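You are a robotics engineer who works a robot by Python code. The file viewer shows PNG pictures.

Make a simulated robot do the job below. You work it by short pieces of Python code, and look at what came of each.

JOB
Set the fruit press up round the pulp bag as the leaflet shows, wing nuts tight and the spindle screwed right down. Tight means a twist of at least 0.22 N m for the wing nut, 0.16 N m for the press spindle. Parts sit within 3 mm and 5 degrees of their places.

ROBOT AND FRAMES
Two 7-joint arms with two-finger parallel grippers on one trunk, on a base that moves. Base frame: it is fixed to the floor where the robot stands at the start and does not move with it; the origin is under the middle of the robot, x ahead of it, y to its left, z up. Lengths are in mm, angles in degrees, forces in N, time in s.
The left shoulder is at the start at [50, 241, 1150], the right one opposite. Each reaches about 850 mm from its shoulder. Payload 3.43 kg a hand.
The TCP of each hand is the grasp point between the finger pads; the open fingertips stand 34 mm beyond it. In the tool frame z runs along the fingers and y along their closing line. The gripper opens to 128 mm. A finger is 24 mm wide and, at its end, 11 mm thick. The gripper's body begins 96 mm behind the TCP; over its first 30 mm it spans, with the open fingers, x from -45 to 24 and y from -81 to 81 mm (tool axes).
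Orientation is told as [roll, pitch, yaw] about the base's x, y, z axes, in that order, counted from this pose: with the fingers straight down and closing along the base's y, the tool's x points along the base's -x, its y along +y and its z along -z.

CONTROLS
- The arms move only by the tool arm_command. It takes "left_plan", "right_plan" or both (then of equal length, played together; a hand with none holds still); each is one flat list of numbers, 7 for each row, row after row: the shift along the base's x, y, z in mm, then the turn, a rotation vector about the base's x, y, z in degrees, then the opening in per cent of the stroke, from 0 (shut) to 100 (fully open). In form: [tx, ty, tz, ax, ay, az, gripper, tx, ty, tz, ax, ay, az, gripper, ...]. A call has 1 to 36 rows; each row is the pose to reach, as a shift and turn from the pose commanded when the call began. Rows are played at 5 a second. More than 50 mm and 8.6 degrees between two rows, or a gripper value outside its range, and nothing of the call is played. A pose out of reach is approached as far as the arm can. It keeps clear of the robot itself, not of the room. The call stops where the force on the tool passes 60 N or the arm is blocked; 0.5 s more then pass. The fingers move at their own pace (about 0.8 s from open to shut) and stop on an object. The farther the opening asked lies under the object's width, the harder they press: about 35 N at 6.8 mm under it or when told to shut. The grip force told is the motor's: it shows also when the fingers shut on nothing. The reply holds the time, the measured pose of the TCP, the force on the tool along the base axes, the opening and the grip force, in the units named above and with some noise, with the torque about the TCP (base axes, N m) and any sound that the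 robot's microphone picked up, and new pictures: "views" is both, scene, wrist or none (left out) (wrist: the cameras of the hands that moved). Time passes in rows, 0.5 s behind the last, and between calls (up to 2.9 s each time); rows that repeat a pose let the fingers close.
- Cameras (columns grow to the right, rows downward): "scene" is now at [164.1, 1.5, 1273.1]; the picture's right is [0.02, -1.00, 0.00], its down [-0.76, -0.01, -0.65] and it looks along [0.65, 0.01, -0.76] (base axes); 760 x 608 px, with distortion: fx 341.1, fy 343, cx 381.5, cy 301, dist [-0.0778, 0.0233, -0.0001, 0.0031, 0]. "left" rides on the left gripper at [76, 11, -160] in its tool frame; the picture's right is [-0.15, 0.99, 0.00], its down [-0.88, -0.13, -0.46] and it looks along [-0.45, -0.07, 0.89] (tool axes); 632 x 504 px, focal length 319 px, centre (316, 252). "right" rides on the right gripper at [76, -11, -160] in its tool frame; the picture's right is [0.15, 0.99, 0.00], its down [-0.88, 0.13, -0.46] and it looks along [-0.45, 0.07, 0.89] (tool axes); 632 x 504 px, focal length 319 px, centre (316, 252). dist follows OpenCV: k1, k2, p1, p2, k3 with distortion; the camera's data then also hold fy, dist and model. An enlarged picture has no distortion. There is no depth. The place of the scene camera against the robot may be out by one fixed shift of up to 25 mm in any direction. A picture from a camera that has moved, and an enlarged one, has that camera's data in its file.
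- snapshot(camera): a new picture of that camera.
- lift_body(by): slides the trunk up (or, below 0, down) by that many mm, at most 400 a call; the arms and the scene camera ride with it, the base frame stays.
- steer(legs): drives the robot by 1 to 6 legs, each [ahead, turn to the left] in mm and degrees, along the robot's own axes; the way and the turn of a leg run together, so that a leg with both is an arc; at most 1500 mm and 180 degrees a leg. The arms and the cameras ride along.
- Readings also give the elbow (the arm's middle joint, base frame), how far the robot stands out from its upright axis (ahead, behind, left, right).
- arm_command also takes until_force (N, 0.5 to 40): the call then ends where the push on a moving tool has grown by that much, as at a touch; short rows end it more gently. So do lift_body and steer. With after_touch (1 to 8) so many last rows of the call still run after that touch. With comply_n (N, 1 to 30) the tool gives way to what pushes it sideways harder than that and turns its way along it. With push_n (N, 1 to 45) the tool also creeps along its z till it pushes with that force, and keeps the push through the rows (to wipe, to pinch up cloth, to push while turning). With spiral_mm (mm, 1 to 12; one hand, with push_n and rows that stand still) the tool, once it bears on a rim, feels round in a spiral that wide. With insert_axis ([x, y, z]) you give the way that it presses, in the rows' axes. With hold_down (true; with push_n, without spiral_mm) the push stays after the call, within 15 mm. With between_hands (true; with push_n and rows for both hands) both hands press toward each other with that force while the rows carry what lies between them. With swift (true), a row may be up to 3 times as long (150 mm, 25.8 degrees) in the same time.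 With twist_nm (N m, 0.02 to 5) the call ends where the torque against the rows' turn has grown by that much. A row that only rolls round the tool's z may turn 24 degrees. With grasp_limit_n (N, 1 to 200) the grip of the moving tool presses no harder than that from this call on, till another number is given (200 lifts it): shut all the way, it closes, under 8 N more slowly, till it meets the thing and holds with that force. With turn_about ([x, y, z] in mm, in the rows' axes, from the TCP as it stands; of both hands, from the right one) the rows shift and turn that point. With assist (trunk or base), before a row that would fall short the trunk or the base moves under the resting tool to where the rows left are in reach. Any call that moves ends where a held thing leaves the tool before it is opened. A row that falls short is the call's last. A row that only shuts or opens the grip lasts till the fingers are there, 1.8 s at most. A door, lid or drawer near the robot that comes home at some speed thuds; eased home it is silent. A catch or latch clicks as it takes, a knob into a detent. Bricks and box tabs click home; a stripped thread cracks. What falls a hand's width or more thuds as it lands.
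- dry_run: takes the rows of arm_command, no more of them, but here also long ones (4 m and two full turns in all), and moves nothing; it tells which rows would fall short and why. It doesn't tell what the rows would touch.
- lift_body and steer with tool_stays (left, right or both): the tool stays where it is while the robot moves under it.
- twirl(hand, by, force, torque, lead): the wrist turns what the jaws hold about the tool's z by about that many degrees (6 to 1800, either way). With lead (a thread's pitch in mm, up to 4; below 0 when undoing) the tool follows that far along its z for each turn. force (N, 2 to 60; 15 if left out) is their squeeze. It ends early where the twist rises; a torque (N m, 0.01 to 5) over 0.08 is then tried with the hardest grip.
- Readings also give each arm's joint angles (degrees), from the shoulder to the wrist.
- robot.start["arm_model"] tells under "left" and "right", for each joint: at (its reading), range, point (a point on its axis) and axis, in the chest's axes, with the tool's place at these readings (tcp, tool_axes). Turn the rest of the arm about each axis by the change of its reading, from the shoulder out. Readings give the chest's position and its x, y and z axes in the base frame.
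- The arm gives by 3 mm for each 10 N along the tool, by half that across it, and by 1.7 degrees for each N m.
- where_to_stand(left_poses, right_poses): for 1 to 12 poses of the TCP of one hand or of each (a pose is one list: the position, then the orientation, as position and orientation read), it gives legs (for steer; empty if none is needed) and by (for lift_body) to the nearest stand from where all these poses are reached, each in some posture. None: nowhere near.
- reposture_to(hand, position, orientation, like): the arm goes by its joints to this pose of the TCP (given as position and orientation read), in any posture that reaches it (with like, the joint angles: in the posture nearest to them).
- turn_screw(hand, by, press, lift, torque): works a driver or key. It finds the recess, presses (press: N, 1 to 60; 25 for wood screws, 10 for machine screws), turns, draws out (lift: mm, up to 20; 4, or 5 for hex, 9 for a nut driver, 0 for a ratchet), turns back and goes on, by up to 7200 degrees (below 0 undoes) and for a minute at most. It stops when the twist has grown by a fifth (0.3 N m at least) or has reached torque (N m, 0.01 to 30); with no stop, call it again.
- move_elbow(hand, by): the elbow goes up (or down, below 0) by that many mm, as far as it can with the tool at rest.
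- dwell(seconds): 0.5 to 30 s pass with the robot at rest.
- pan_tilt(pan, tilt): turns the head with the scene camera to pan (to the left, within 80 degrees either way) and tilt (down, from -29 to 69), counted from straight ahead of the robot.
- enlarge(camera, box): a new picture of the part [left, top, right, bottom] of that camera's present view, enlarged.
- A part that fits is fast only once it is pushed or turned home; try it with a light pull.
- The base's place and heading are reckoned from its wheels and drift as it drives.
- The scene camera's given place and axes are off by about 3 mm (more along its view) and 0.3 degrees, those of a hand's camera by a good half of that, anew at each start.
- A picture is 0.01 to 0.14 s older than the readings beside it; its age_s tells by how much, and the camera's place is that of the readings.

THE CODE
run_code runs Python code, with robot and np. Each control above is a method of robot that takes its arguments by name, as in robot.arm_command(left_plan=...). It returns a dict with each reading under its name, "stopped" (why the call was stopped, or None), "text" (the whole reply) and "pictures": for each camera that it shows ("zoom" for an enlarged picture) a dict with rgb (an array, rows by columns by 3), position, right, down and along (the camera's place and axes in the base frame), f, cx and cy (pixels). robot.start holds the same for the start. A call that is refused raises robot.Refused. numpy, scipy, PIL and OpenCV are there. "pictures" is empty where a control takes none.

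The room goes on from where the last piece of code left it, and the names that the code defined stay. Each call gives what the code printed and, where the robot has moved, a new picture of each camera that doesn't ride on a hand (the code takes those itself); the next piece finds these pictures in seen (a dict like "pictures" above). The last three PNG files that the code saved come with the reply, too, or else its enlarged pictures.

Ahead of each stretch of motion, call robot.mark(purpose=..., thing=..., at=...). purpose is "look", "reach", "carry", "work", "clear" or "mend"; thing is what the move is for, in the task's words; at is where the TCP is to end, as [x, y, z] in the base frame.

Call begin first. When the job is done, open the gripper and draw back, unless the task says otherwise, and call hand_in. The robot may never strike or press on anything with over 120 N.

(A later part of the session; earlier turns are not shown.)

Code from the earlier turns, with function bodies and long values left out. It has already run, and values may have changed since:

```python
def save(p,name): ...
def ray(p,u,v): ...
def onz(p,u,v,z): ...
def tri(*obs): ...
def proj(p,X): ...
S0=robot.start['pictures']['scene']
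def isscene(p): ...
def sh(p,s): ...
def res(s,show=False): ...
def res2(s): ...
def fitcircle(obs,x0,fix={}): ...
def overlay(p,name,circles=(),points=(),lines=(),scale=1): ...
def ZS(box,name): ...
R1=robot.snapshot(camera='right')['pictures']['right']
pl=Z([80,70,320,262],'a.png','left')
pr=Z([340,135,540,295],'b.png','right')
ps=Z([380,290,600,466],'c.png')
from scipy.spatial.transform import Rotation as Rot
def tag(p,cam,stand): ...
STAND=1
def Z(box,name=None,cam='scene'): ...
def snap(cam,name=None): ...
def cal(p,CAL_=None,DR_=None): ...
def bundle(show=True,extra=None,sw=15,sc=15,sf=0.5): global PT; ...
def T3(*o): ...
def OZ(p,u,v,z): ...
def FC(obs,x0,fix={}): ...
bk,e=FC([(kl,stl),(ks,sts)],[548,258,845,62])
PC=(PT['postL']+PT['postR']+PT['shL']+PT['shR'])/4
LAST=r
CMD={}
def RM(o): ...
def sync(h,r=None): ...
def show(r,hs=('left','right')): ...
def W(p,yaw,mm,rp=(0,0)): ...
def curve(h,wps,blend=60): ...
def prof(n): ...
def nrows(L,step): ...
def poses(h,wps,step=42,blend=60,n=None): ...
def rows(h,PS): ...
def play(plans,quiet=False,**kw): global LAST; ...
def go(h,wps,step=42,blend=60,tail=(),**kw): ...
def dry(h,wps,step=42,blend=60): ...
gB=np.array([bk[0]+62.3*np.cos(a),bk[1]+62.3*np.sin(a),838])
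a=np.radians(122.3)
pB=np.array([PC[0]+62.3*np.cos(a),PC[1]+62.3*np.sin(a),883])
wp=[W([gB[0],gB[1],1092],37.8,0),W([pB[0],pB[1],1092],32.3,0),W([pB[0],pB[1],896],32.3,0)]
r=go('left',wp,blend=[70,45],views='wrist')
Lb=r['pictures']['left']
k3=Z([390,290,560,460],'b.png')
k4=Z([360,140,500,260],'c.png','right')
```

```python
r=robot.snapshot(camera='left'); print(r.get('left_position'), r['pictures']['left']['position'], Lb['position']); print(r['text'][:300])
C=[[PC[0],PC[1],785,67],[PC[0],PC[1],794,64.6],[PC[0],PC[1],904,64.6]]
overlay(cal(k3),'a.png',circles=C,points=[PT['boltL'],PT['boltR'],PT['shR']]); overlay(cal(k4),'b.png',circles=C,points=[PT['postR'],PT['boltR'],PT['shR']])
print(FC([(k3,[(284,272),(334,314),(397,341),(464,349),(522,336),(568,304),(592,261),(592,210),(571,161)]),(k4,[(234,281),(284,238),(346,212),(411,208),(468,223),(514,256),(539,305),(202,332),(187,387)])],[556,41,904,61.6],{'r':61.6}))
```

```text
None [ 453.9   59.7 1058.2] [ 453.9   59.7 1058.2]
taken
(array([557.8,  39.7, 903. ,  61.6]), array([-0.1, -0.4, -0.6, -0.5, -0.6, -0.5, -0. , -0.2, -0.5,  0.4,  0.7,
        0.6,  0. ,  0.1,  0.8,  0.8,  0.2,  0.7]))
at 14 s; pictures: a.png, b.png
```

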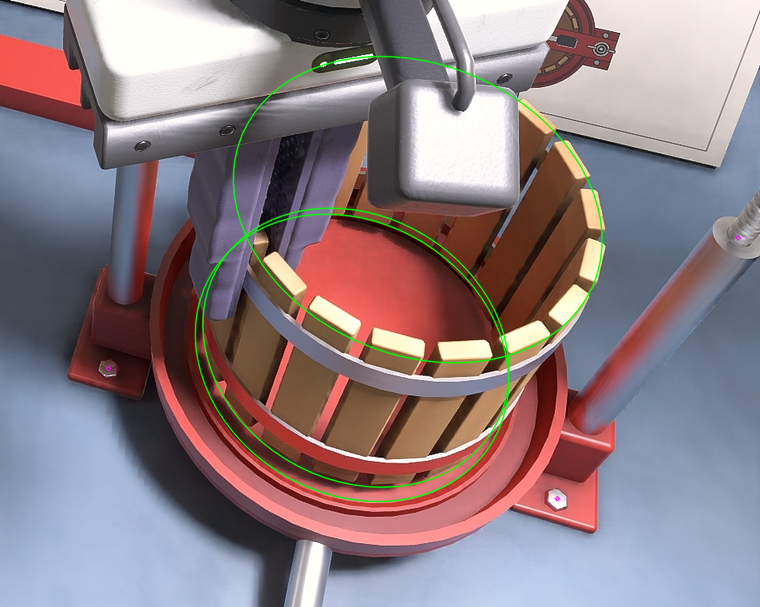

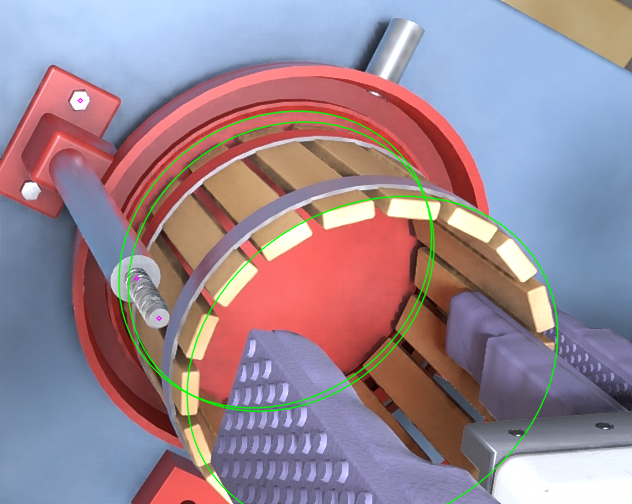

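```python
q=CMD['left']['p']+[-1.5,1.0,0]
r=play({'left':[W([q[0],q[1],z],32.3,0) for z in (893,889,886,884,882,880.5,879,877.5,876)]},until_force=4)
k3=Z([390,290,560,460]); k4=Z([360,140,500,260],None,'right')
save(k3,'a.png');save(k4,'b.png')
```

```text
left p [521.6, 93.3, 885.2] o [0.0, 0.1, 32.2] F [0.4, -1.5, -3.2] T [-0.01, 0.02, -0.01] w 8.5 gf 34.9 
   q [97.4, 3.1, -102.4, 96.3, -83.7, 77.2, -75.0] elb [416.6, 365.9, 1183.6]
t 15.4 chest [155.1, 25.5, 1148.2] stopped: stopped in row 6 (left hand): the force on the tool changed by as much as was asked; the commanded pose now lies on the row's line, as far along as the tool got
  > left joints allow a turn about the tool's z of: [90.0, -250.0]
  > stops so far: 1
  > stopped in row 6 (left hand): the force on the tool changed by as much as was asked; the commanded pose now lies on the row's line, as far along as the tool got
at 15 s; pictures: scene, a.png, b.png
```

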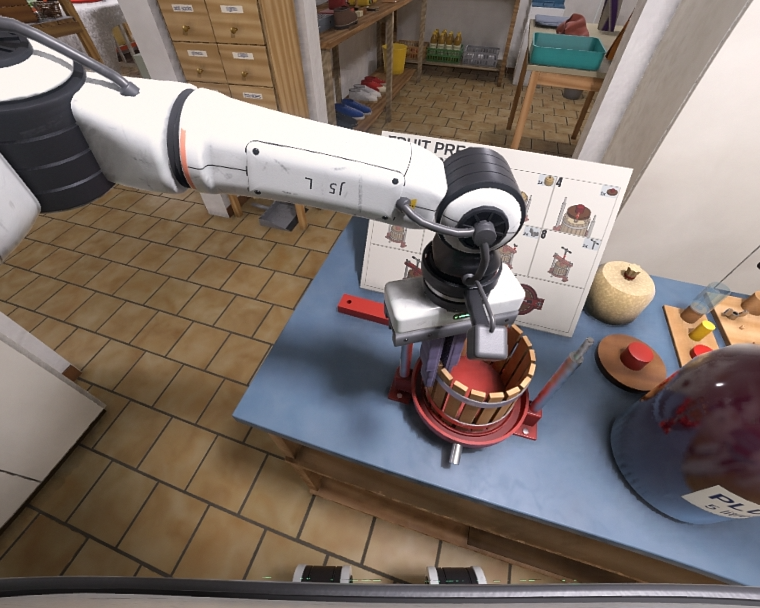

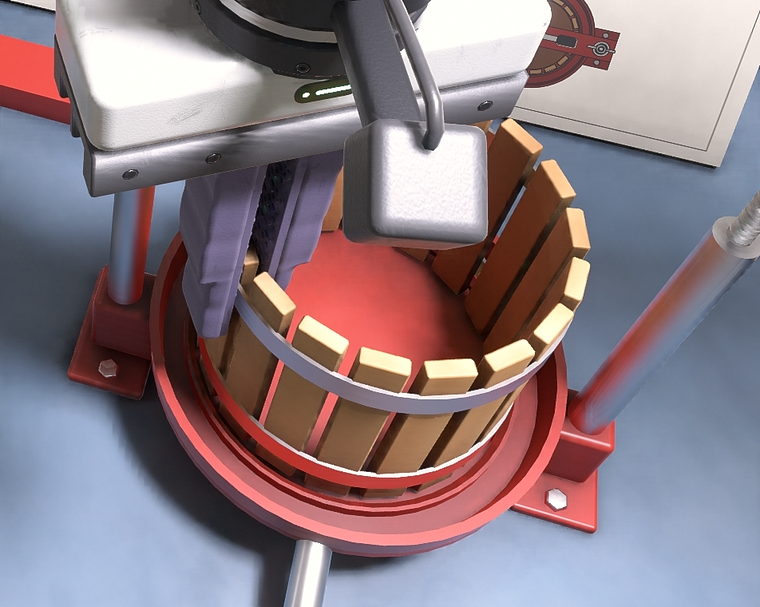

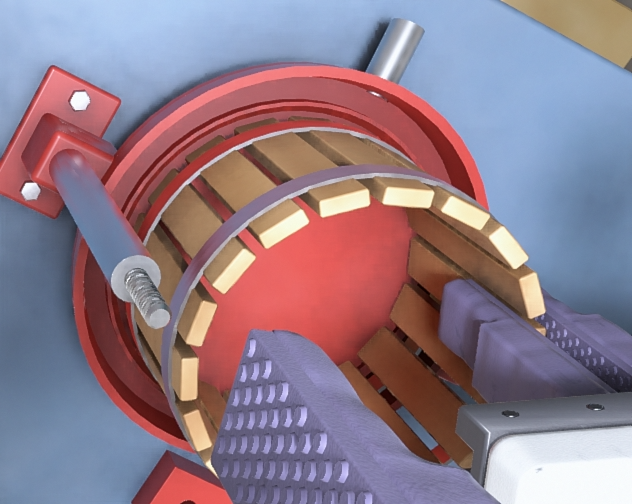

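```python
f1=Z([420,385,530,450],'a.png'); f2=Z([372,155,452,235],'b.png','right'); f3=Z([140,130,330,290],'c.png','left')
ringfit=FC([(ps,[(148,310),(270,208),(446,375),(325,483)]),(pr,[(367,187),(270,95),(232,318)]),(pl,[(286,240),(517,255),(390,126),(415,362)])],[556,41,785,67]);print(ringfit)
print(FC([(k3,[(273,292),(322,333),(383,360),(451,368),(508,355),(553,323),(576,280),(577,230),(556,180)]),(k4,[(233,270),(281,227),(342,201),(407,197),(463,211),(508,244),(531,291),(202,320),(187,374)])],[556,41,894,61.6],{'r':61.6}))
```

```text
(array([555.5,  40.3, 781.3,  67.5]), array([-0. ,  1.1, -0.3, -1.1, -1. ,  0.4, -0.7, -0.2,  0.2,  1.7, -0.1]))
(array([555.8,  41.3, 892.1,  61.6]), array([ 0.1, -0.3, -0.5, -0.4, -0.4, -0.2,  0. , -0. , -0.5,  0.1,  0.6,
        0.4, -0.2,  0.1,  0.7,  0.4, -0.1,  0.8]))
at 15 s; pictures: a.png, b.png, c.png
```

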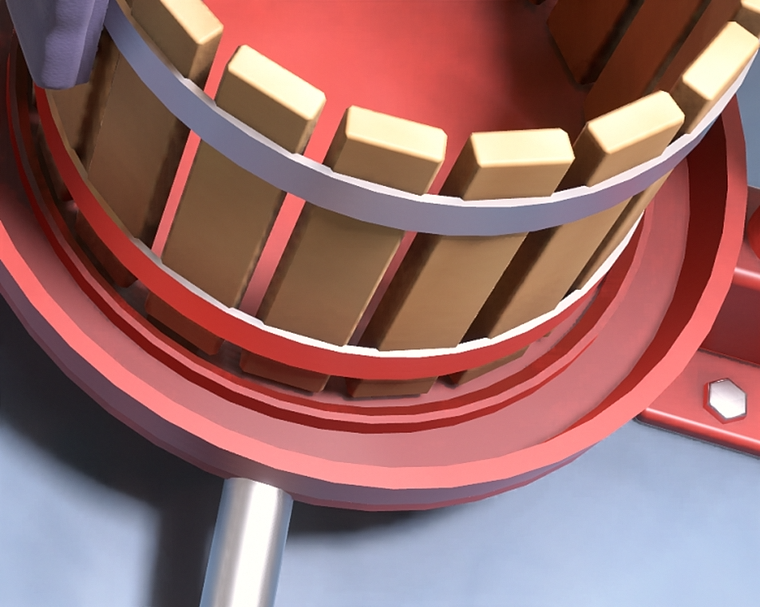

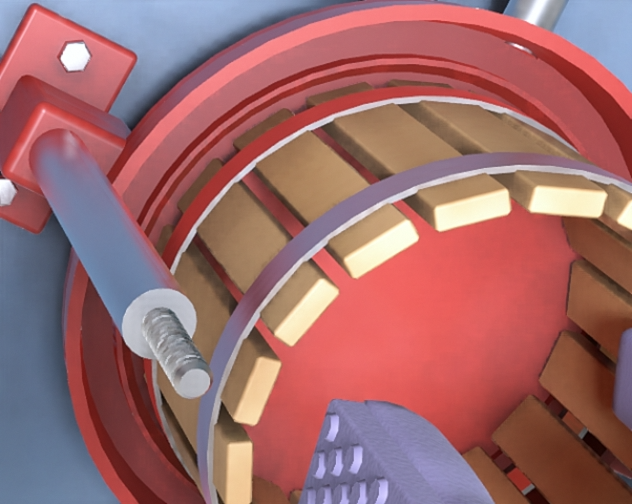

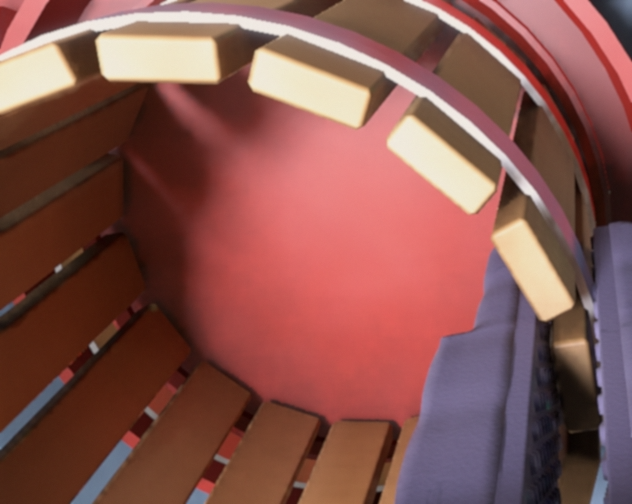

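```python
q=CMD['left']['p'].copy()
robot.mark(purpose='clear',thing='basket',at=[650,270,1005])
CM0=dict(CMD['left'])
pre=[W(q+[0,0,-1],32.3,0),W(q+[0,0,-1],32.3,26),W(q+[0,0,-1],32.3,26)]
CMD['left']=dict(p=pre[-1][:3],o=pre[-1][3:6],g=pre[-1][6])
PS=poses('left',[W([q[0],q[1],1020],32.3,26),W([650,270,1005],70,60)],blend=30)
CMD['left']=CM0
r=play({'left':pre+list(PS)},views='wrist')
save(r['pictures']['left'],'c.png')
k3=Z([390,290,560,460],'a.png'); k4=Z([360,140,500,260],'b.png','right')
```

```text
left p [648.7, 271.3, 1006.3] o [-0.1, -0.1, 70.1] F [0.3, 0.0, -0.2] T [-0.01, -0.01, 0.03] w 60.4 gf 0.1 
   q [105.1, 13.6, -98.2, 66.1, -74.9, 91.8, -77.1] elb [386.3, 418.6, 1224.9]
t 18.9 chest [155.1, 26.0, 1149.8] stopped: None
  > left joints allow a turn about the tool's z of: [90.0, -260.0]
  > stops so far: 1
at 19 s; pictures: scene, c.png, a.png, b.png
```

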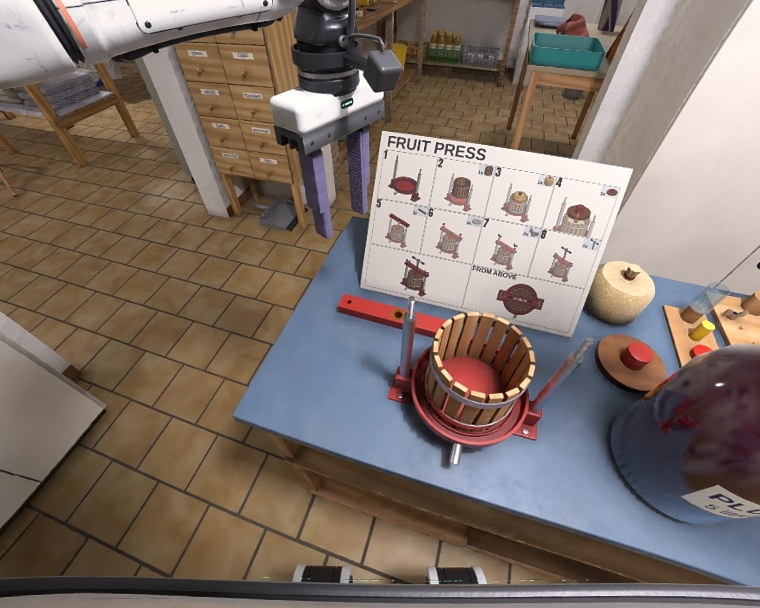

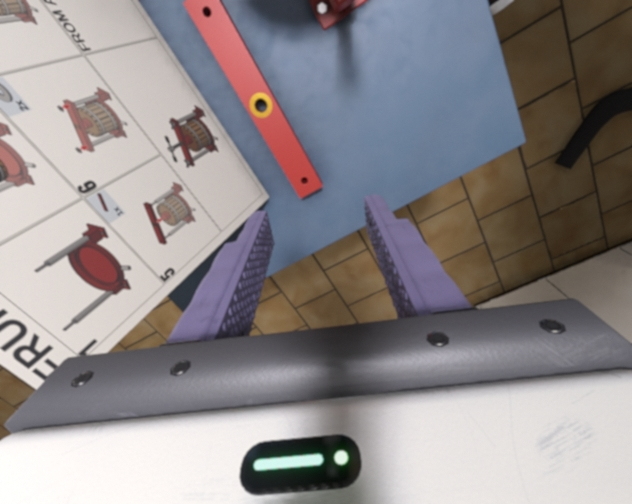

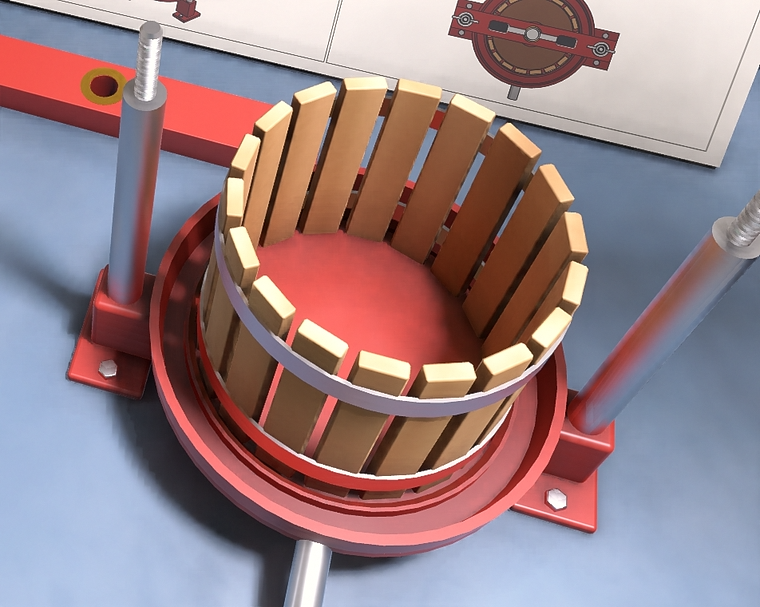

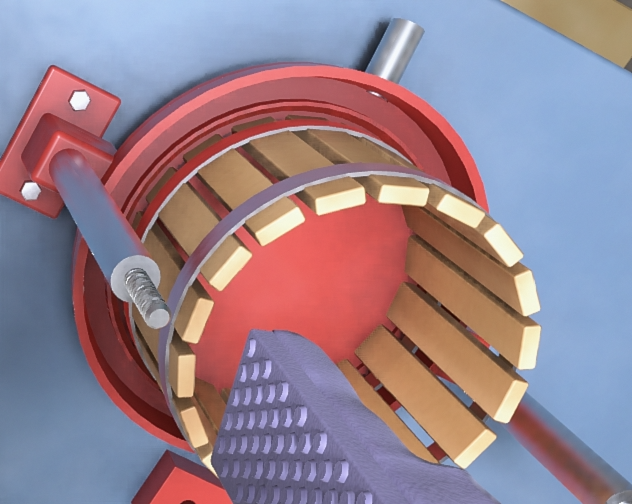

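```python
Lc=r['pictures']['left']
bk2,e=FC([(k3,[(273,298),(322,337),(383,364),(449,372),(506,359),(551,327),(574,285),(575,234),(556,185),(519,142),(471,108),(419,89),(364,83),(315,92),(273,115),(245,154),(235,202),(245,251)]),(k4,[(229,266),(277,223),(338,198),(403,193),(459,208),(503,242),(526,288),(528,342),(510,396),(475,445),(198,316),(184,371)])],[556,41,894,61.6]);print(bk2,e)
g1=Z([585,250,665,330],'a.png'); g2=Z([195,240,275,312],'b.png','right')
g3=Z([540,140,680,340],'c.png')
bar_l=Z([150,0,400,205],None,'left')
for z in (980,1000,1020): print(OZ(tag(seen['scene'],'scene',1),632,169,z), OZ(seen['scene'],383,131,z))
```

```text
[556.4  41.2 888.9  62. ] [ 0.3 -0.6 -0.6 -0.4 -0.4 -0.2  0.  -0.2 -0.2 -0.7 -0.1  0.   0.5  0.5
  0.6 -0.3 -0.4 -0.2  0.1  0.9  0.5  0.3  0.4  0.6  0.4 -0.1 -0.5 -0.2
 -0.2  0.1]
[ 950.7 -141.8  980. ] [935.6 313.3 980. ]
[ 904.1 -125.7 1000. ] [ 890.1  297.4 1000. ]
[ 857.5 -109.6 1020. ] [ 844.6  281.4 1020. ]
at 19 s; pictures: a.png, b.png, c.png
```

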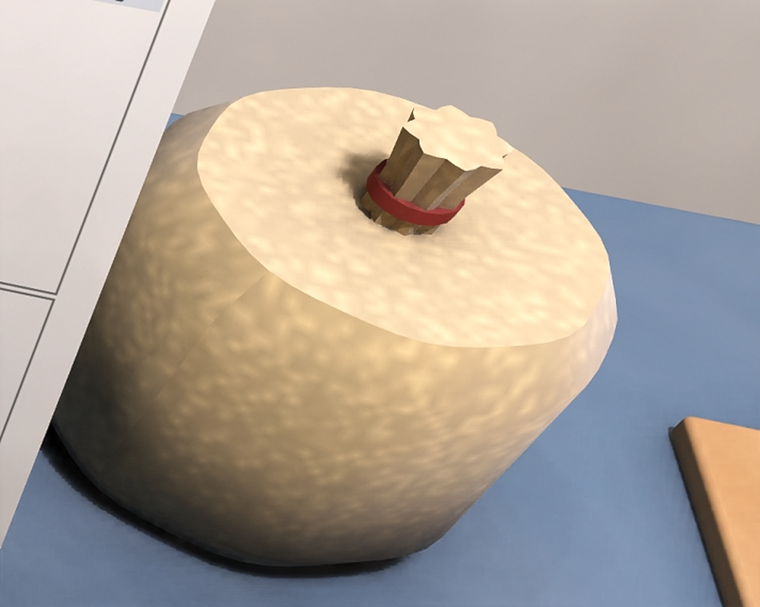

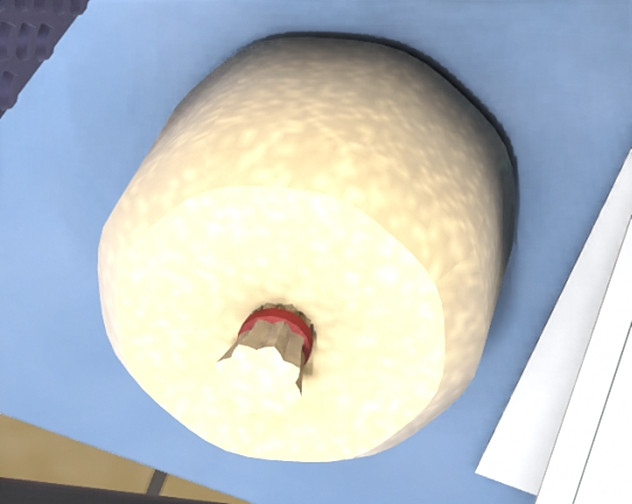

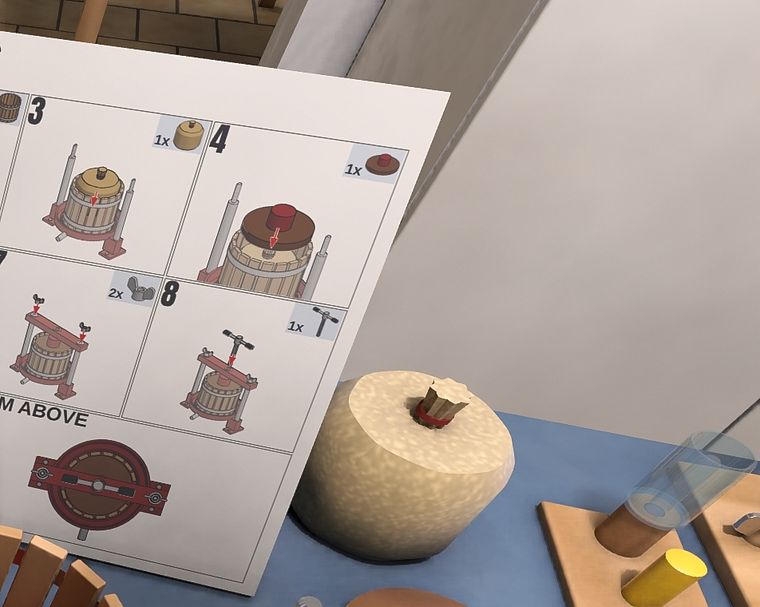

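```python
print(T3((g1,456,137),(g2,258,385)))
BG=np.array([861.2,-204.5])
C=[[*BG,841,11],[*BG,818.5,45.6],[*BG,805,54],[*BG,748,54],[*BG,818.5,9]]
overlay(cal(g1),'a.png',circles=C); overlay(cal(g2),'b.png',circles=C)
for yaw in (20,45,60,90):
    dry('right',[W([740,-175,1150],yaw,50),W([861,-204.5,980],yaw,50),W([861,-204.5,856],yaw,50)])
print('cap',T3((R1,193,162),(S0,614,119)), 'apple', OZ(S0,729,150,1038))
```

```text
(array([ 862.3, -204.2,  843.7]), [0.8814430194864284, 0.8814430194863517])
16 rows: right hand would fall short: row 10, 11, 12, 13, 14, 15, 16 (row 10: joint 1, 7 at its end (1 is at the shoulder); short by 11.0 mm and 0.0 degrees; another posture of the arm reaches the last pose; with assist the robot looks for a place from which the rows are in reach)
16 rows: right hand would fall short: row 6, 7, 8, 9, 10, 11, 12, 13, 14, 15, 16 (row 6: joint 6, 7 at its end (1 is at the shoulder); short by 20.0 mm and 2.0 degrees; another posture of the arm reaches the last pose; with assist the robot looks for a place from which the rows are in reach)
17 rows: right hand would fall short: row 6, 7, 8, 9, 10, 11, 12, 13, 14, 15, 16, 17 (row 6: joint 6, 7 at its end (1 is at the shoulder); short by 24.0 mm and 5.0 degrees; another posture of the arm reaches the last pose; with assist the robot looks for a place from which the rows are in reach)
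21 rows: right hand would fall short: row 7, 8, 9, 10, 11, 12, 13, 14, 15, 16, 17, 18, 19, 20, 21 (row 7: joint 6, 7 at its end (1 is at the shoulder); short by 19.0 mm and 7.0 degrees; another posture of the arm reaches the last pose; with assist the robot looks for a place from which the rows are in reach)
cap (array([ 558.9, -268. , 1111.2]), [1.698918324497982, 1.6989183244979982]) apple [ 648.4 -528.2 1038. ]
at 19 s; pictures: scene, a.png, b.png
```

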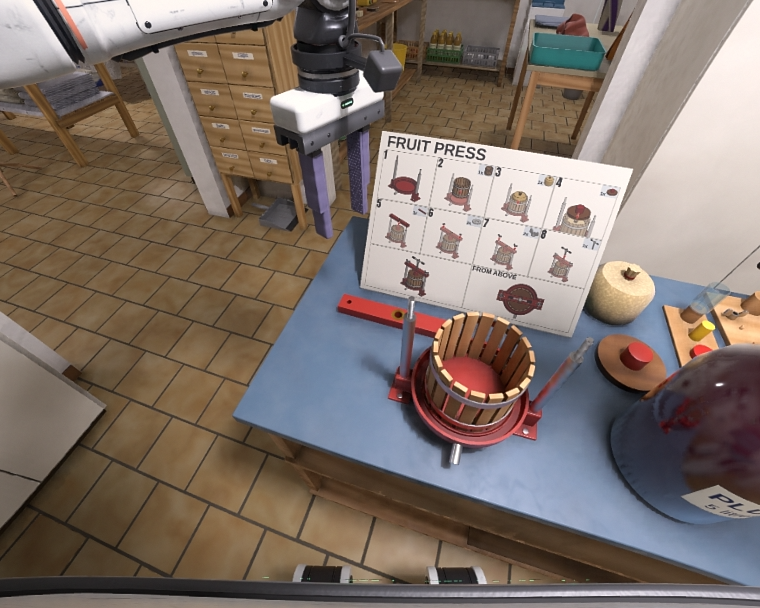

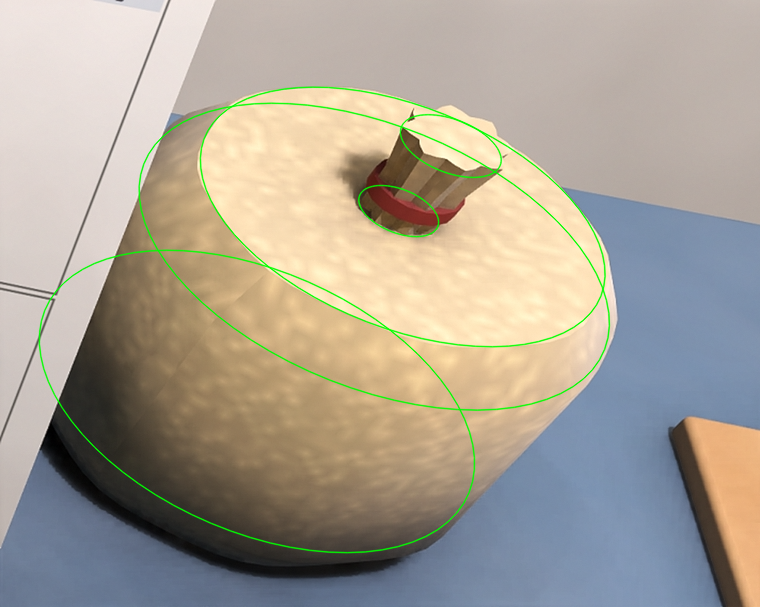

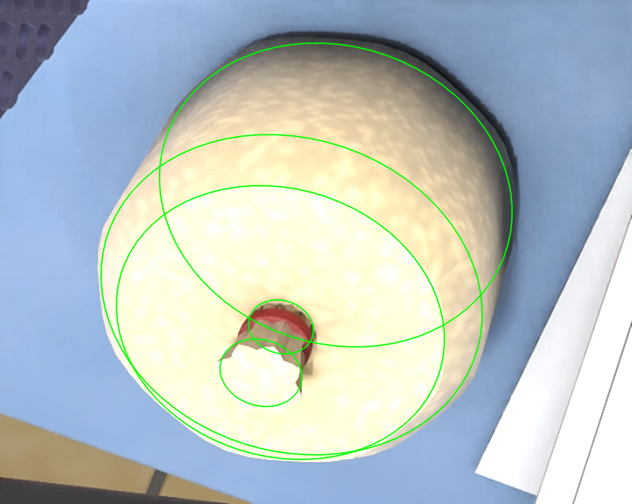

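```python
AM=robot.start['arm_model']
def rodr(a,t):
    K=np.array([[0,-a[2],a[1]],[a[2],0,-a[0]],[-a[1],a[0],0]]); return np.eye(3)+np.sin(t)*K+(1-np.cos(t))*K@K
AMn={h:{k:np.array(v,float) for k,v in AM[h].items()} for h in AM}
def fk(h,q,chest):
    m=AMn[h]; R=rodr([0,0,1],np.radians(chest[3])); t=np.array(chest[:3],float); P=[];A=[]
    for i in range(7):
        a=m['axis'][i]/np.linalg.norm(m['axis'][i]); p=m['point'][i]
        P.append(R@p+t);A.append(R@a)
        Ri=rodr(a,np.radians(q[i]-m['at'][i])); t=t+R@(p-Ri@p); R=R@Ri
    return R@m['tcp']+t,R@m['tool_axes'].T,np.array(P),np.array(A)
R0t=np.diag([-1.,1,-1])
def jac(h,q,chest):
    x,R,P,A=fk(h,q,chest); return x,R,P,np.vstack([np.cross(A,x-P).T/1000,A.T])
def track(h,q,chest,PS,wt=np.ones(7),sub=3,lim=True):
    q=np.array(q,float); out=[]; rg=AMn[h]['range']
    for w in PS:
        Rt=RM(w[3:6]).as_matrix()@R0t
        for it in range(12):
            x,R,P,J=jac(h,q,chest)
            e=np.r_[(w[:3]-x)/1000,Rot.from_matrix(Rt@R.T).as_rotvec()]
            if np.linalg.norm(e)<3e-4: break
            Jw=J*wt; dq=np.degrees(wt*(Jw.T@np.linalg.solve(Jw@Jw.T+1e-4*np.eye(6),e)))
            q=q+dq*min(1,4/np.abs(dq).max())
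            if lim: q=np.clip(q,rg[:,0],rg[:,1])
        x,R,P,A=fk(h,q,chest); out.append((q.copy(),P,np.linalg.norm(w[:3]-x)))
    return out
ch=[155,25.7,1149,18.9]
q=[114.6,14.9,-80.2,94.0,-64.4,103.4,-95.7]
def lin(A,B,n=10): return [A+(B-A)*t for t in np.linspace(0,1,n+1)[1:]]
def poly(ws,n=10): return sum([lin(ws[i],ws[i+1],n) for i in range(len(ws)-1)],[])
s0=W([501,161,1122],18.9,0); s1=W(gB,37.8,0); s2=W([pB[0],pB[1],896],32.3,0); s3=W([650,270,1005],70,0)
o=track('left',q,ch,poly([s0,W([gB[0],gB[1],940],37.8,0),s1])); print(o[-1][0],'true [89.7, 37.9, -103.5, 107.3, -94.4, 77.0, -91.1]',o[-1][1][3])
o=track('left',o[-1][0],ch,poly([s1,W([gB[0],gB[1],1092],37.8,0),W([pB[0],pB[1],1092],32.3,0),s2])); print(o[-1][0],'true [98.5, 2.6, -101.5, 95.5, -82.3, 78.5, -75.4]',o[-1][1][3])
o=track('left',o[-1][0],ch,poly([s2,W([pB[0],pB[1],1020],32.3,0),s3])); print(o[-1][0],'true [105.1, 13.6, -98.2, 66.1, -74.9, 91.8, -77.1]',o[-1][1][3])
ja=Z([590,200,760,540],None)
Sx=tag(seen['scene'],'scene',1)
JC=np.array([570,-277])
prof_=[(736,88),(900,88),(930,80),(960,58),(990,25),(1030,22),(1111,21)]
overlay(cal(S0),'a.png',circles=[[*JC,z,r_] for z,r_ in prof_]+[[650,-530,z,r_] for z,r_ in prof_[:-1]],scale=1.5)
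overlay(cal(R1),'b.png',circles=[[*JC,z,r_] for z,r_ in prof_]+[[650,-530,z,r_] for z,r_ in prof_[:-1]],scale=1.5)
```

```text
[  87.7   38.3 -101.1  107.5  -95.6   78.6  -91.2] true [89.7, 37.9, -103.5, 107.3, -94.4, 77.0, -91.1] [ 308.1  520.  1135.1]
[  97.3    3.6 -100.3   96.5  -83.8   79.4  -74.9] true [98.5, 2.6, -101.5, 95.5, -82.3, 78.5, -75.4] [ 416.2  369.7 1184.8]
[104.5  13.5 -97.1  65.8 -75.7  92.4 -77.1] true [105.1, 13.6, -98.2, 66.1, -74.9, 91.8, -77.1] [ 388.   416.4 1223.2]
at 19 s; pictures: a.png, b.png
```

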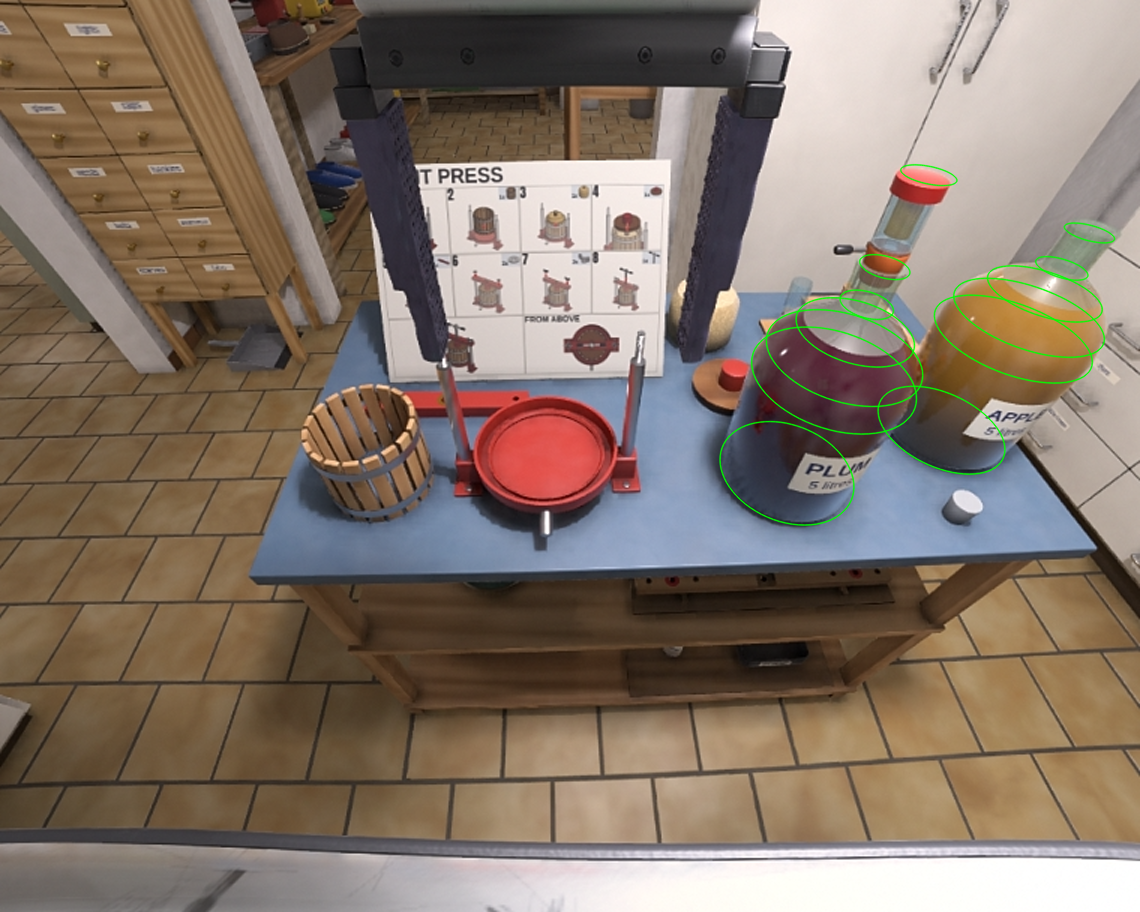

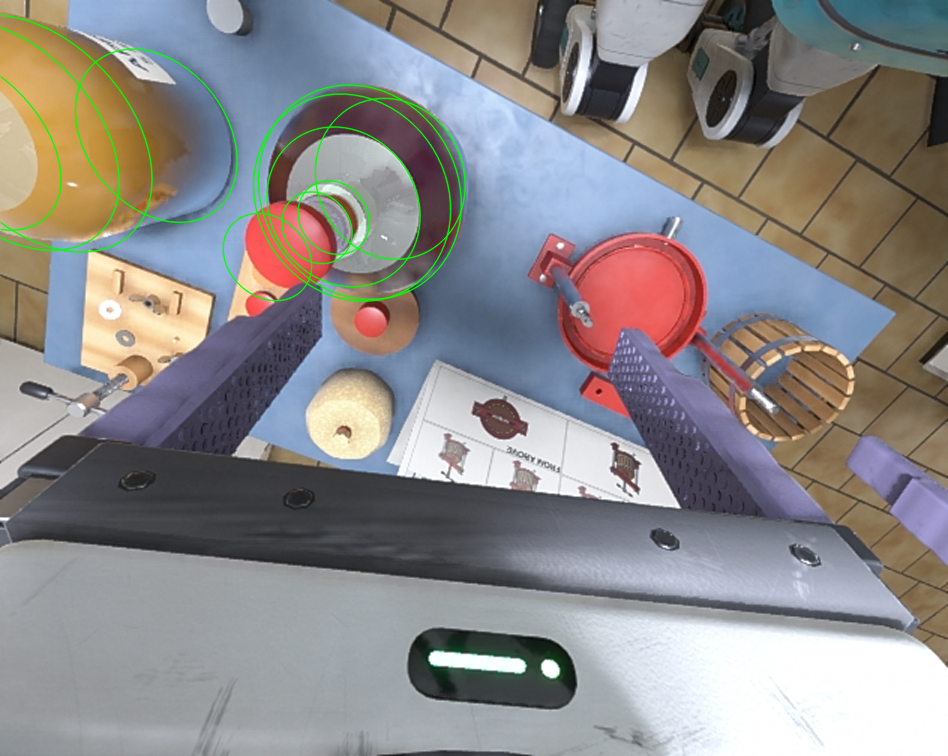

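```python
def jar_d(P,c,pr):
    rho=np.hypot(P[:,0]-c[0],P[:,1]-c[1]); Q=np.c_[rho,P[:,2]]
    V=np.array([(r_,z) for z,r_ in pr]+[(0,pr[-1][0])],float); d=np.full(len(P),1e9)
    for A,B in zip(V[:-1],V[1:]):
        t=np.clip((Q-A)@(B-A)/((B-A)@(B-A)),0,1); d=np.minimum(d,np.linalg.norm(Q-A-t[:,None]*(B-A),axis=1))
    ins=(P[:,2]<pr[-1][0])&(rho<np.interp(P[:,2],[z for z,_ in pr],[r_ for _,r_ in pr]))
    return np.where(ins,-d,d)
JP=[(736,87),(900,87),(930,78),(960,57),(990,25),(1038,22)]
LA=np.array([750,-131,738.]); LU=np.array([-14,423,0.]); LV=np.array([154,5,262.])
def leaf_d(P):
    a=np.clip((P-LA)@LU/(LU@LU),0,1); b=np.clip((P-LA)@LV/(LV@LV),0,1)
    return np.linalg.norm(P-LA-a[:,None]*LU-b[:,None]*LV,axis=1)
OBS={'plum':lambda P:jar_d(P,(568,-277),JP),'lock':lambda P:jar_d(P,(561,-270),[(1000,25),(1113,24)]),'apple':lambda P:jar_d(P,(650,-528),JP),'leaf':leaf_d,
     'postL':lambda P:jar_d(P,(551.7,141.4),[(736,10),(924,10),(925,4),(960,4)]),'postR':lambda P:jar_d(P,(559.8,-60),[(736,10),(924,10),(925,4),(960,4)]),
     'tube':lambda P:jar_d(P,(872,-350),[(736,20),(845,20)])}
def boxpts(x,y,z,s=12):
    g=np.meshgrid(*[np.linspace(a,b,max(2,int((b-a)/s)+1)) for a,b in (x,y,z)]); return np.array([k.ravel() for k in g]).T
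def handpts(h,mm):
    cy=-11 if h=='right' else 11
    return np.vstack([boxpts((-45,24),(-83,83),(-165,-96)),boxpts((52,114),(cy-25,cy+25),(-200,-148)),boxpts((24,70),(cy-15,cy+15),(-215,-180)),
       boxpts((-12,12),(mm/2,mm/2+11),(0,34)),boxpts((-12,12),(-mm/2-11,-mm/2),(0,34)),boxpts((-12,12),(mm/2,mm/2+19),(-96,0)),boxpts((-12,12),(-mm/2-19,-mm/2),(-96,0))])
def clear(h,q,chest,mm=50):
    x,R,P,A=fk(h,q,chest); t=np.linspace(0,1,12)[:,None]
    parts={'up':(P[1]+t*(P[3]-P[1]),55),'fore':(P[3]+t*(P[5]-P[3]),48),'wr':(P[5]+t*(x-P[5])*0.3,48),'hand':(x+handpts(h,mm)@R.T,0)}
    return sorted((round(float(f(Q).min()-rad)),n,o) for n,(Q,rad) in parts.items() for o,f in OBS.items())
def sim(h,q,chest,ws,label='',n=8):
    x,R,P,A=fk(h,q,chest)
    o=track(h,q,chest,poly(ws,n)); PS=poly(ws,n)
    worst={}
    for (qq,P,e),w in zip(o,PS):
        for d,nn,ob in clear(h,qq,chest,w[6]*1.28): worst[(nn,ob)]=min(worst.get((nn,ob),1e9),d)
    Q=np.array([k[0] for k in o]); rg=AMn[h]['range']
    print(label,'q',np.round(o[-1][0]),'elb',np.round(o[-1][1][3]),'err %.1f'%max(k[2] for k in o),'margin',np.round(np.minimum(Q-rg[:,0],rg[:,1]-Q).min(0)),[(k,v) for k,v in sorted(worst.items(),key=lambda t:t[1])[:3]])
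    return o[-1][0]
def poseof(h,q,chest,near=0,mm=50):
    x,R,P,A=fk(h,q,chest); e=Rot.from_matrix(R@R0t).as_euler('xyz',degrees=True); return W(x,(e[2]-near+180)%360-180+near,mm)
qr=LAST['right_joint angles']
for chest in ([140,-110,1150,92],[140,-60,1150,75]):
  for yb,yp,yc in ((-282,-166,-90),):
    s=poseof('right',qr,chest,90); print(chest,s,fk('right',qr,chest)[2][1])
    bagU=W([861,-204.5,960],yb,50); bag=W([861,-204.5,856],yb,50)
    q=sim('right',qr,chest,[s,W([600,0,1150],yb+60,50),W([740,-160,1080],yb,50),bagU,bag],'bag',n=14)
    inb=W([556,41,900],yb+40,20)
    q=sim('right',q,chest,[bag,W([850,-204,930],yb,20),W([700,-100,1090],yb+20,20),W([556,41,1090],yb+40,20),inb],'bag in')
    plt=W([723,-231,791],yp,60)
    q=sim('right',q,chest,[inb,W([556,41,1020],yb+40,20),W([723,-200,1000],yp,60),W([723,-231,880],yp,60),plt],'plate')
    inp=W([556,41,920],yp,40)
    q=sim('right',q,chest,[plt,W([723,-231,900],yp,40),W([690,-100,1030],yp,40),W([556,41,1030],yp,40),inp],'plate in')
    bar=W([681,192,773],yc,60)
    q=sim('right',q,chest,[inp,W([556,41,1020],yp,40),W([681,192,1000],yc,60),bar],'bar')
    q=sim('right',q,chest,[bar,W([681,192,1020],yc,30),W([556,41,1020],yc,30),W([556,41,961],yc,30)],'bar on')
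```

```text
[140, -110, 1150, 92] [ 447.7  205.6 1180.1    0.     0.    91.9   39.1] [ 379.3  -51.6 1150. ]
bag q [ 112.  147.  -88.   75. -111.   98.  120.] elb [ 573. -277. 1058.] err 73.8 margin [58.  0. 59. 20. 53.  0. 27.] [(('up', 'lock'), -69), (('fore', 'lock'), -59), (('up', 'plum'), -35)]
bag in q [ 76. 137. -88. 144. -91.  77. 167.] elb [ 614. -248. 1202.] err 45.9 margin [59.  0. 59.  0. 53.  0.  4.] [(('up', 'lock'), -71), (('fore', 'lock'), -58), (('up', 'plum'), -32)]
plate q [ 136.  147.  -78.  128. -126.  115.    4.] elb [ 571. -220.  972.] err 310.3 margin [34.  0. 63.  0. 38.  0.  5.] [(('up', 'lock'), -71), (('up', 'plum'), -63), (('fore', 'lock'), -62)]
plate in q [ 87. 137. -87. 144. -88.  89.  91.] elb [ 613. -256. 1162.] err 306.7 margin [32.  0. 60.  0. 39.  0. 77.] [(('up', 'lock'), -70), (('up', 'plum'), -62), (('fore', 'lock'), -62)]
bar q [  73.   99. -102.  103.  -94.   61.    6.] elb [ 689.  -71. 1155.] err 27.6 margin [81. 10. 45.  0. 70.  9. 78.] [(('up', 'lock'), -3), (('fore', 'lock'), 9), (('hand', 'leaf'), 17)]
bar on q [ 95. 135. -78. 144. -79. 101.  16.] elb [ 620. -247. 1135.] err 19.6 margin [ 74.  12.  49.   0.  71.   4. 151.] [(('up', 'lock'), -16), (('fore', 'lock'), -2), (('hand', 'leaf'), 32)]
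[140, -60, 1150, 75] [ 526.5  151.9 1180.1    0.     0.    74.9   39.1] [ 385.9  -74.1 1150. ]
bag q [  79.  127. -101.   79.  -79.   72.  126.] elb [ 591. -305. 1180.] err 0.8 margin [65.  0. 46. 21. 85.  9. 29.] [(('up', 'lock'), 5), (('fore', 'lock'), 21), (('hand', 'leaf'), 34)]
bag in q [ 38. 120. -54. 144. -88.  64. 172.] elb [ 634. -219. 1267.] err 29.9 margin [92.  3. 48.  0. 76. 14.  0.] [(('up', 'lock'), 8), (('fore', 'lock'), 24), (('hand', 'leaf'), 35)]
plate q [  89.  147. -113.  108.  -97.   67.   20.] elb [ 499. -363. 1146.] err 73.4 margin [57.  0. 34.  0. 57.  4.  1.] [(('fore', 'lock'), -44), (('fore', 'plum'), -14), (('up', 'lock'), 1)]
plate in q [ 34. 124. -48. 144. -81.  63.  94.] elb [ 620. -221. 1292.] err 52.4 margin [87.  0. 35.  0. 71. 28. 78.] [(('fore', 'lock'), -24), (('fore', 'plum'), 23), (('up', 'lock'), 32)]
bar q [-56. 113.  17. 100. -82.  48.   7.] elb [ 689.  -34. 1207.] err 29.2 margin [ 10.  16. 101.   0.  82.  19.  80.] [(('hand', 'leaf'), 17), (('hand', 'postL'), 33), (('hand', 'postR'), 65)]
bar on q [-53.  68.  74. 144. -81. 111.  24.] elb [ 652. -222. 1087.] err 32.9 margin [ 13.  36.  68.   0.  81.   0. 140.] [(('up', 'lock'), 7), (('fore', 'lock'), 30), (('hand', 'leaf'), 32)]
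at 19 s; pictures: none, as the robot has not moved
```

```python
def seq(chest,yb,yp,yc,ybin,q0=None):
    q0=qr if q0 is None else q0
    s=poseof('right',q0,chest,40); print(chest,s,fk('right',q0,chest)[2][1])
    bagU=W([861,-204.5,940],yb,50); bag=W([861,-204.5,856],yb,50)
    q=sim('right',q0,chest,[s,W([640,-90,1120],(yb+s[5])/2 if abs(yb-s[5])<100 else yb+60,50),W([770,-170,1030],yb,50),bagU,bag],'bag',n=14)
    inb=W([556,41,900],ybin,20)
    q=sim('right',q,chest,[bag,W([850,-204,930],yb,20),W([700,-100,1090],(yb+ybin)/2,20),W([556,41,1090],ybin,20),inb],'bag in')
    plt=W([723,-231,791],yp,60)
    q=sim('right',q,chest,[inb,W([556,41,1020],ybin,20),W([700,-100,1000],yp,60),W([723,-231,900],yp,60),plt],'plate')
    inp=W([556,41,920],yp,40)
    q=sim('right',q,chest,[plt,W([723,-231,900],yp,40),W([690,-100,1030],yp,40),W([556,41,1030],yp,40),inp],'plate in')
    bar=W([681,192,773],yc,60)
    q=sim('right',q,chest,[inp,W([556,41,1020],yp,40),W([681,192,1000],yc,60),bar],'bar')
    q=sim('right',q,chest,[bar,W([681,192,1020],yc,30),W([556,41,1020],yc,30),W([556,41,961],yc,30)],'bar on')
seq([130,10,1150,38],-282,-166,-90,-240)
seq([130,10,1200,38],-282,-166,-90,-240)
seq([110,0,1200,50],-282,-166,-90,-240)
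```

```text
[130, 10, 1150, 38] [ 566.2  -53.4 1180.1    0.     0.    37.9   39.1] [ 317.9 -149.3 1150. ]
bag q [-56. 131.  -5.  60. -25.  56. 109.] elb [ 603. -226. 1246.] err 0.5 margin [ 10.   0. 109.  32. 118.  11.  50.] [(('hand', 'leaf'), 34), (('wr', 'leaf'), 44), (('up', 'lock'), 63)]
bag in q [-37. 147.  21. 128. -65.  43. 155.] elb [ 555. -171. 1350.] err 0.5 margin [ 12.   0. 122.  16.  99.  44.  17.] [(('hand', 'leaf'), 35), (('wr', 'leaf'), 47), (('hand', 'postL'), 54)]
plate q [ -17.   59.   24.   98. -119.   97.   19.] elb [ 463. -380. 1000.] err 0.1 margin [ 31.   1. 113.  16.  45.   4.  19.] [(('fore', 'plum'), -34), (('fore', 'lock'), -27), (('up', 'lock'), 24)]
plate in q [-38. 139.  29. 128. -69.  54.  83.] elb [ 566. -206. 1328.] err 0.1 margin [ 28.   8. 111.  16.  46.   3.  89.] [(('fore', 'plum'), -33), (('fore', 'lock'), -27), (('up', 'lock'), 24)]
bar q [-66. 147.  41.  78. -64.  50. -11.] elb [ 612. -120. 1245.] err 144.4 margin [ 0.  0. 83. 16. 97. 32. 90.] [(('hand', 'leaf'), 0), (('hand', 'postL'), 33), (('hand', 'postR'), 51)]
bar on q [-60. 121.  65. 127. -77.  82.  12.] elb [ 598. -255. 1232.] err 114.6 margin [  0.   0.  77.  17.  87.  26. 160.] [(('hand', 'leaf'), 12), (('hand', 'postL'), 45), (('up', 'lock'), 48)]
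[130, 10, 1200, 38] [ 566.2  -53.4 1230.1    0.     0.    37.9   39.1] [ 317.9 -149.3 1200. ]
bag q [-66. 130.  -1.  56. -22.  52. 107.] elb [ 614. -217. 1263.] err 0.7 margin [  0.   0. 109.  29. 117.  11.  51.] [(('hand', 'leaf'), 34), (('wr', 'leaf'), 44), (('fore', 'leaf'), 80)]
bag in q [-47. 147.  21. 126. -77.  39. 163.] elb [ 580. -151. 1366.] err 0.6 margin [  2.   0. 124.  16.  87.  52.   9.] [(('hand', 'leaf'), 35), (('wr', 'leaf'), 47), (('hand', 'postL'), 54)]
plate q [ -19.   61.   15.   93. -117.   86.   20.] elb [ 465. -383. 1058.] err 0.1 margin [ 22.   1. 116.  16.  47.  13.  11.] [(('fore', 'plum'), -29), (('fore', 'lock'), -24), (('hand', 'plum'), 30)]
plate in q [-47. 139.  29. 127. -79.  49.  89.] elb [ 587. -187. 1350.] err 0.1 margin [ 19.   8. 112.  16.  48.  12.  83.] [(('fore', 'plum'), -24), (('fore', 'lock'), -22), (('hand', 'plum'), 30)]
bar q [-66. 147.  38.  77. -64.  44. -11.] elb [ 613. -120. 1294.] err 191.5 margin [ 0.  0. 87. 16. 87. 38. 85.] [(('hand', 'leaf'), 1), (('hand', 'postL'), 33), (('hand', 'postR'), 51)]
bar on q [-59. 124.  54. 128. -82.  72.  13.] elb [ 601. -243. 1286.] err 159.0 margin [  0.   0.  84.  16.  82.  35. 159.] [(('hand', 'leaf'), 12), (('hand', 'postL'), 45), (('hand', 'postR'), 80)]
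[110, 0, 1200, 50] [ 549.8   28.7 1230.1    0.     0.    49.9   39.1] [ 326.9 -116.7 1200. ]
bag q [-50. 112. -10.  58. -35.  53. 109.] elb [ 612. -226. 1259.] err 1.2 margin [ 16.   0. 105.  26. 114.  10.  51.] [(('hand', 'leaf'), 34), (('wr', 'leaf'), 44), (('fore', 'leaf'), 80)]
bag in q [-35. 147.  -2. 132. -74.  27. 160.] elb [ 562.  -99. 1402.] err 0.8 margin [ 20.   0. 109.  11.  90.  54.  12.] [(('hand', 'leaf'), 35), (('wr', 'leaf'), 47), (('hand', 'postL'), 54)]
plate q [ 21. 104. -73.  94. -74.  39.  20.] elb [ 551. -325. 1255.] err 0.0 margin [35.  1. 74. 11. 90. 47. 15.] [(('fore', 'lock'), 11), (('hand', 'plum'), 30), (('hand', 'postR'), 40)]
plate in q [-31. 132.   6. 133. -80.  44.  88.] elb [ 583. -171. 1368.] err 0.1 margin [35. 15. 74. 11. 84. 44. 84.] [(('fore', 'lock'), 17), (('hand', 'plum'), 30), (('wr', 'plum'), 45)]
bar q [-66. 147.  24.  79. -54.  37. -16.] elb [ 611.  -30. 1291.] err 114.5 margin [  0.   0. 109.  11.  86.  46.  85.] [(('hand', 'leaf'), 14), (('hand', 'postL'), 33), (('hand', 'postR'), 51)]
bar on q [-22. 128.   7. 133. -74.  53.   8.] elb [ 571. -203. 1372.] err 72.6 margin [  0.   0. 117.  11.  90.  49. 155.] [(('hand', 'leaf'), 27), (('hand', 'postL'), 44), (('hand', 'postR'), 80)]
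at 19 s; pictures: none, as the robot has not moved
```

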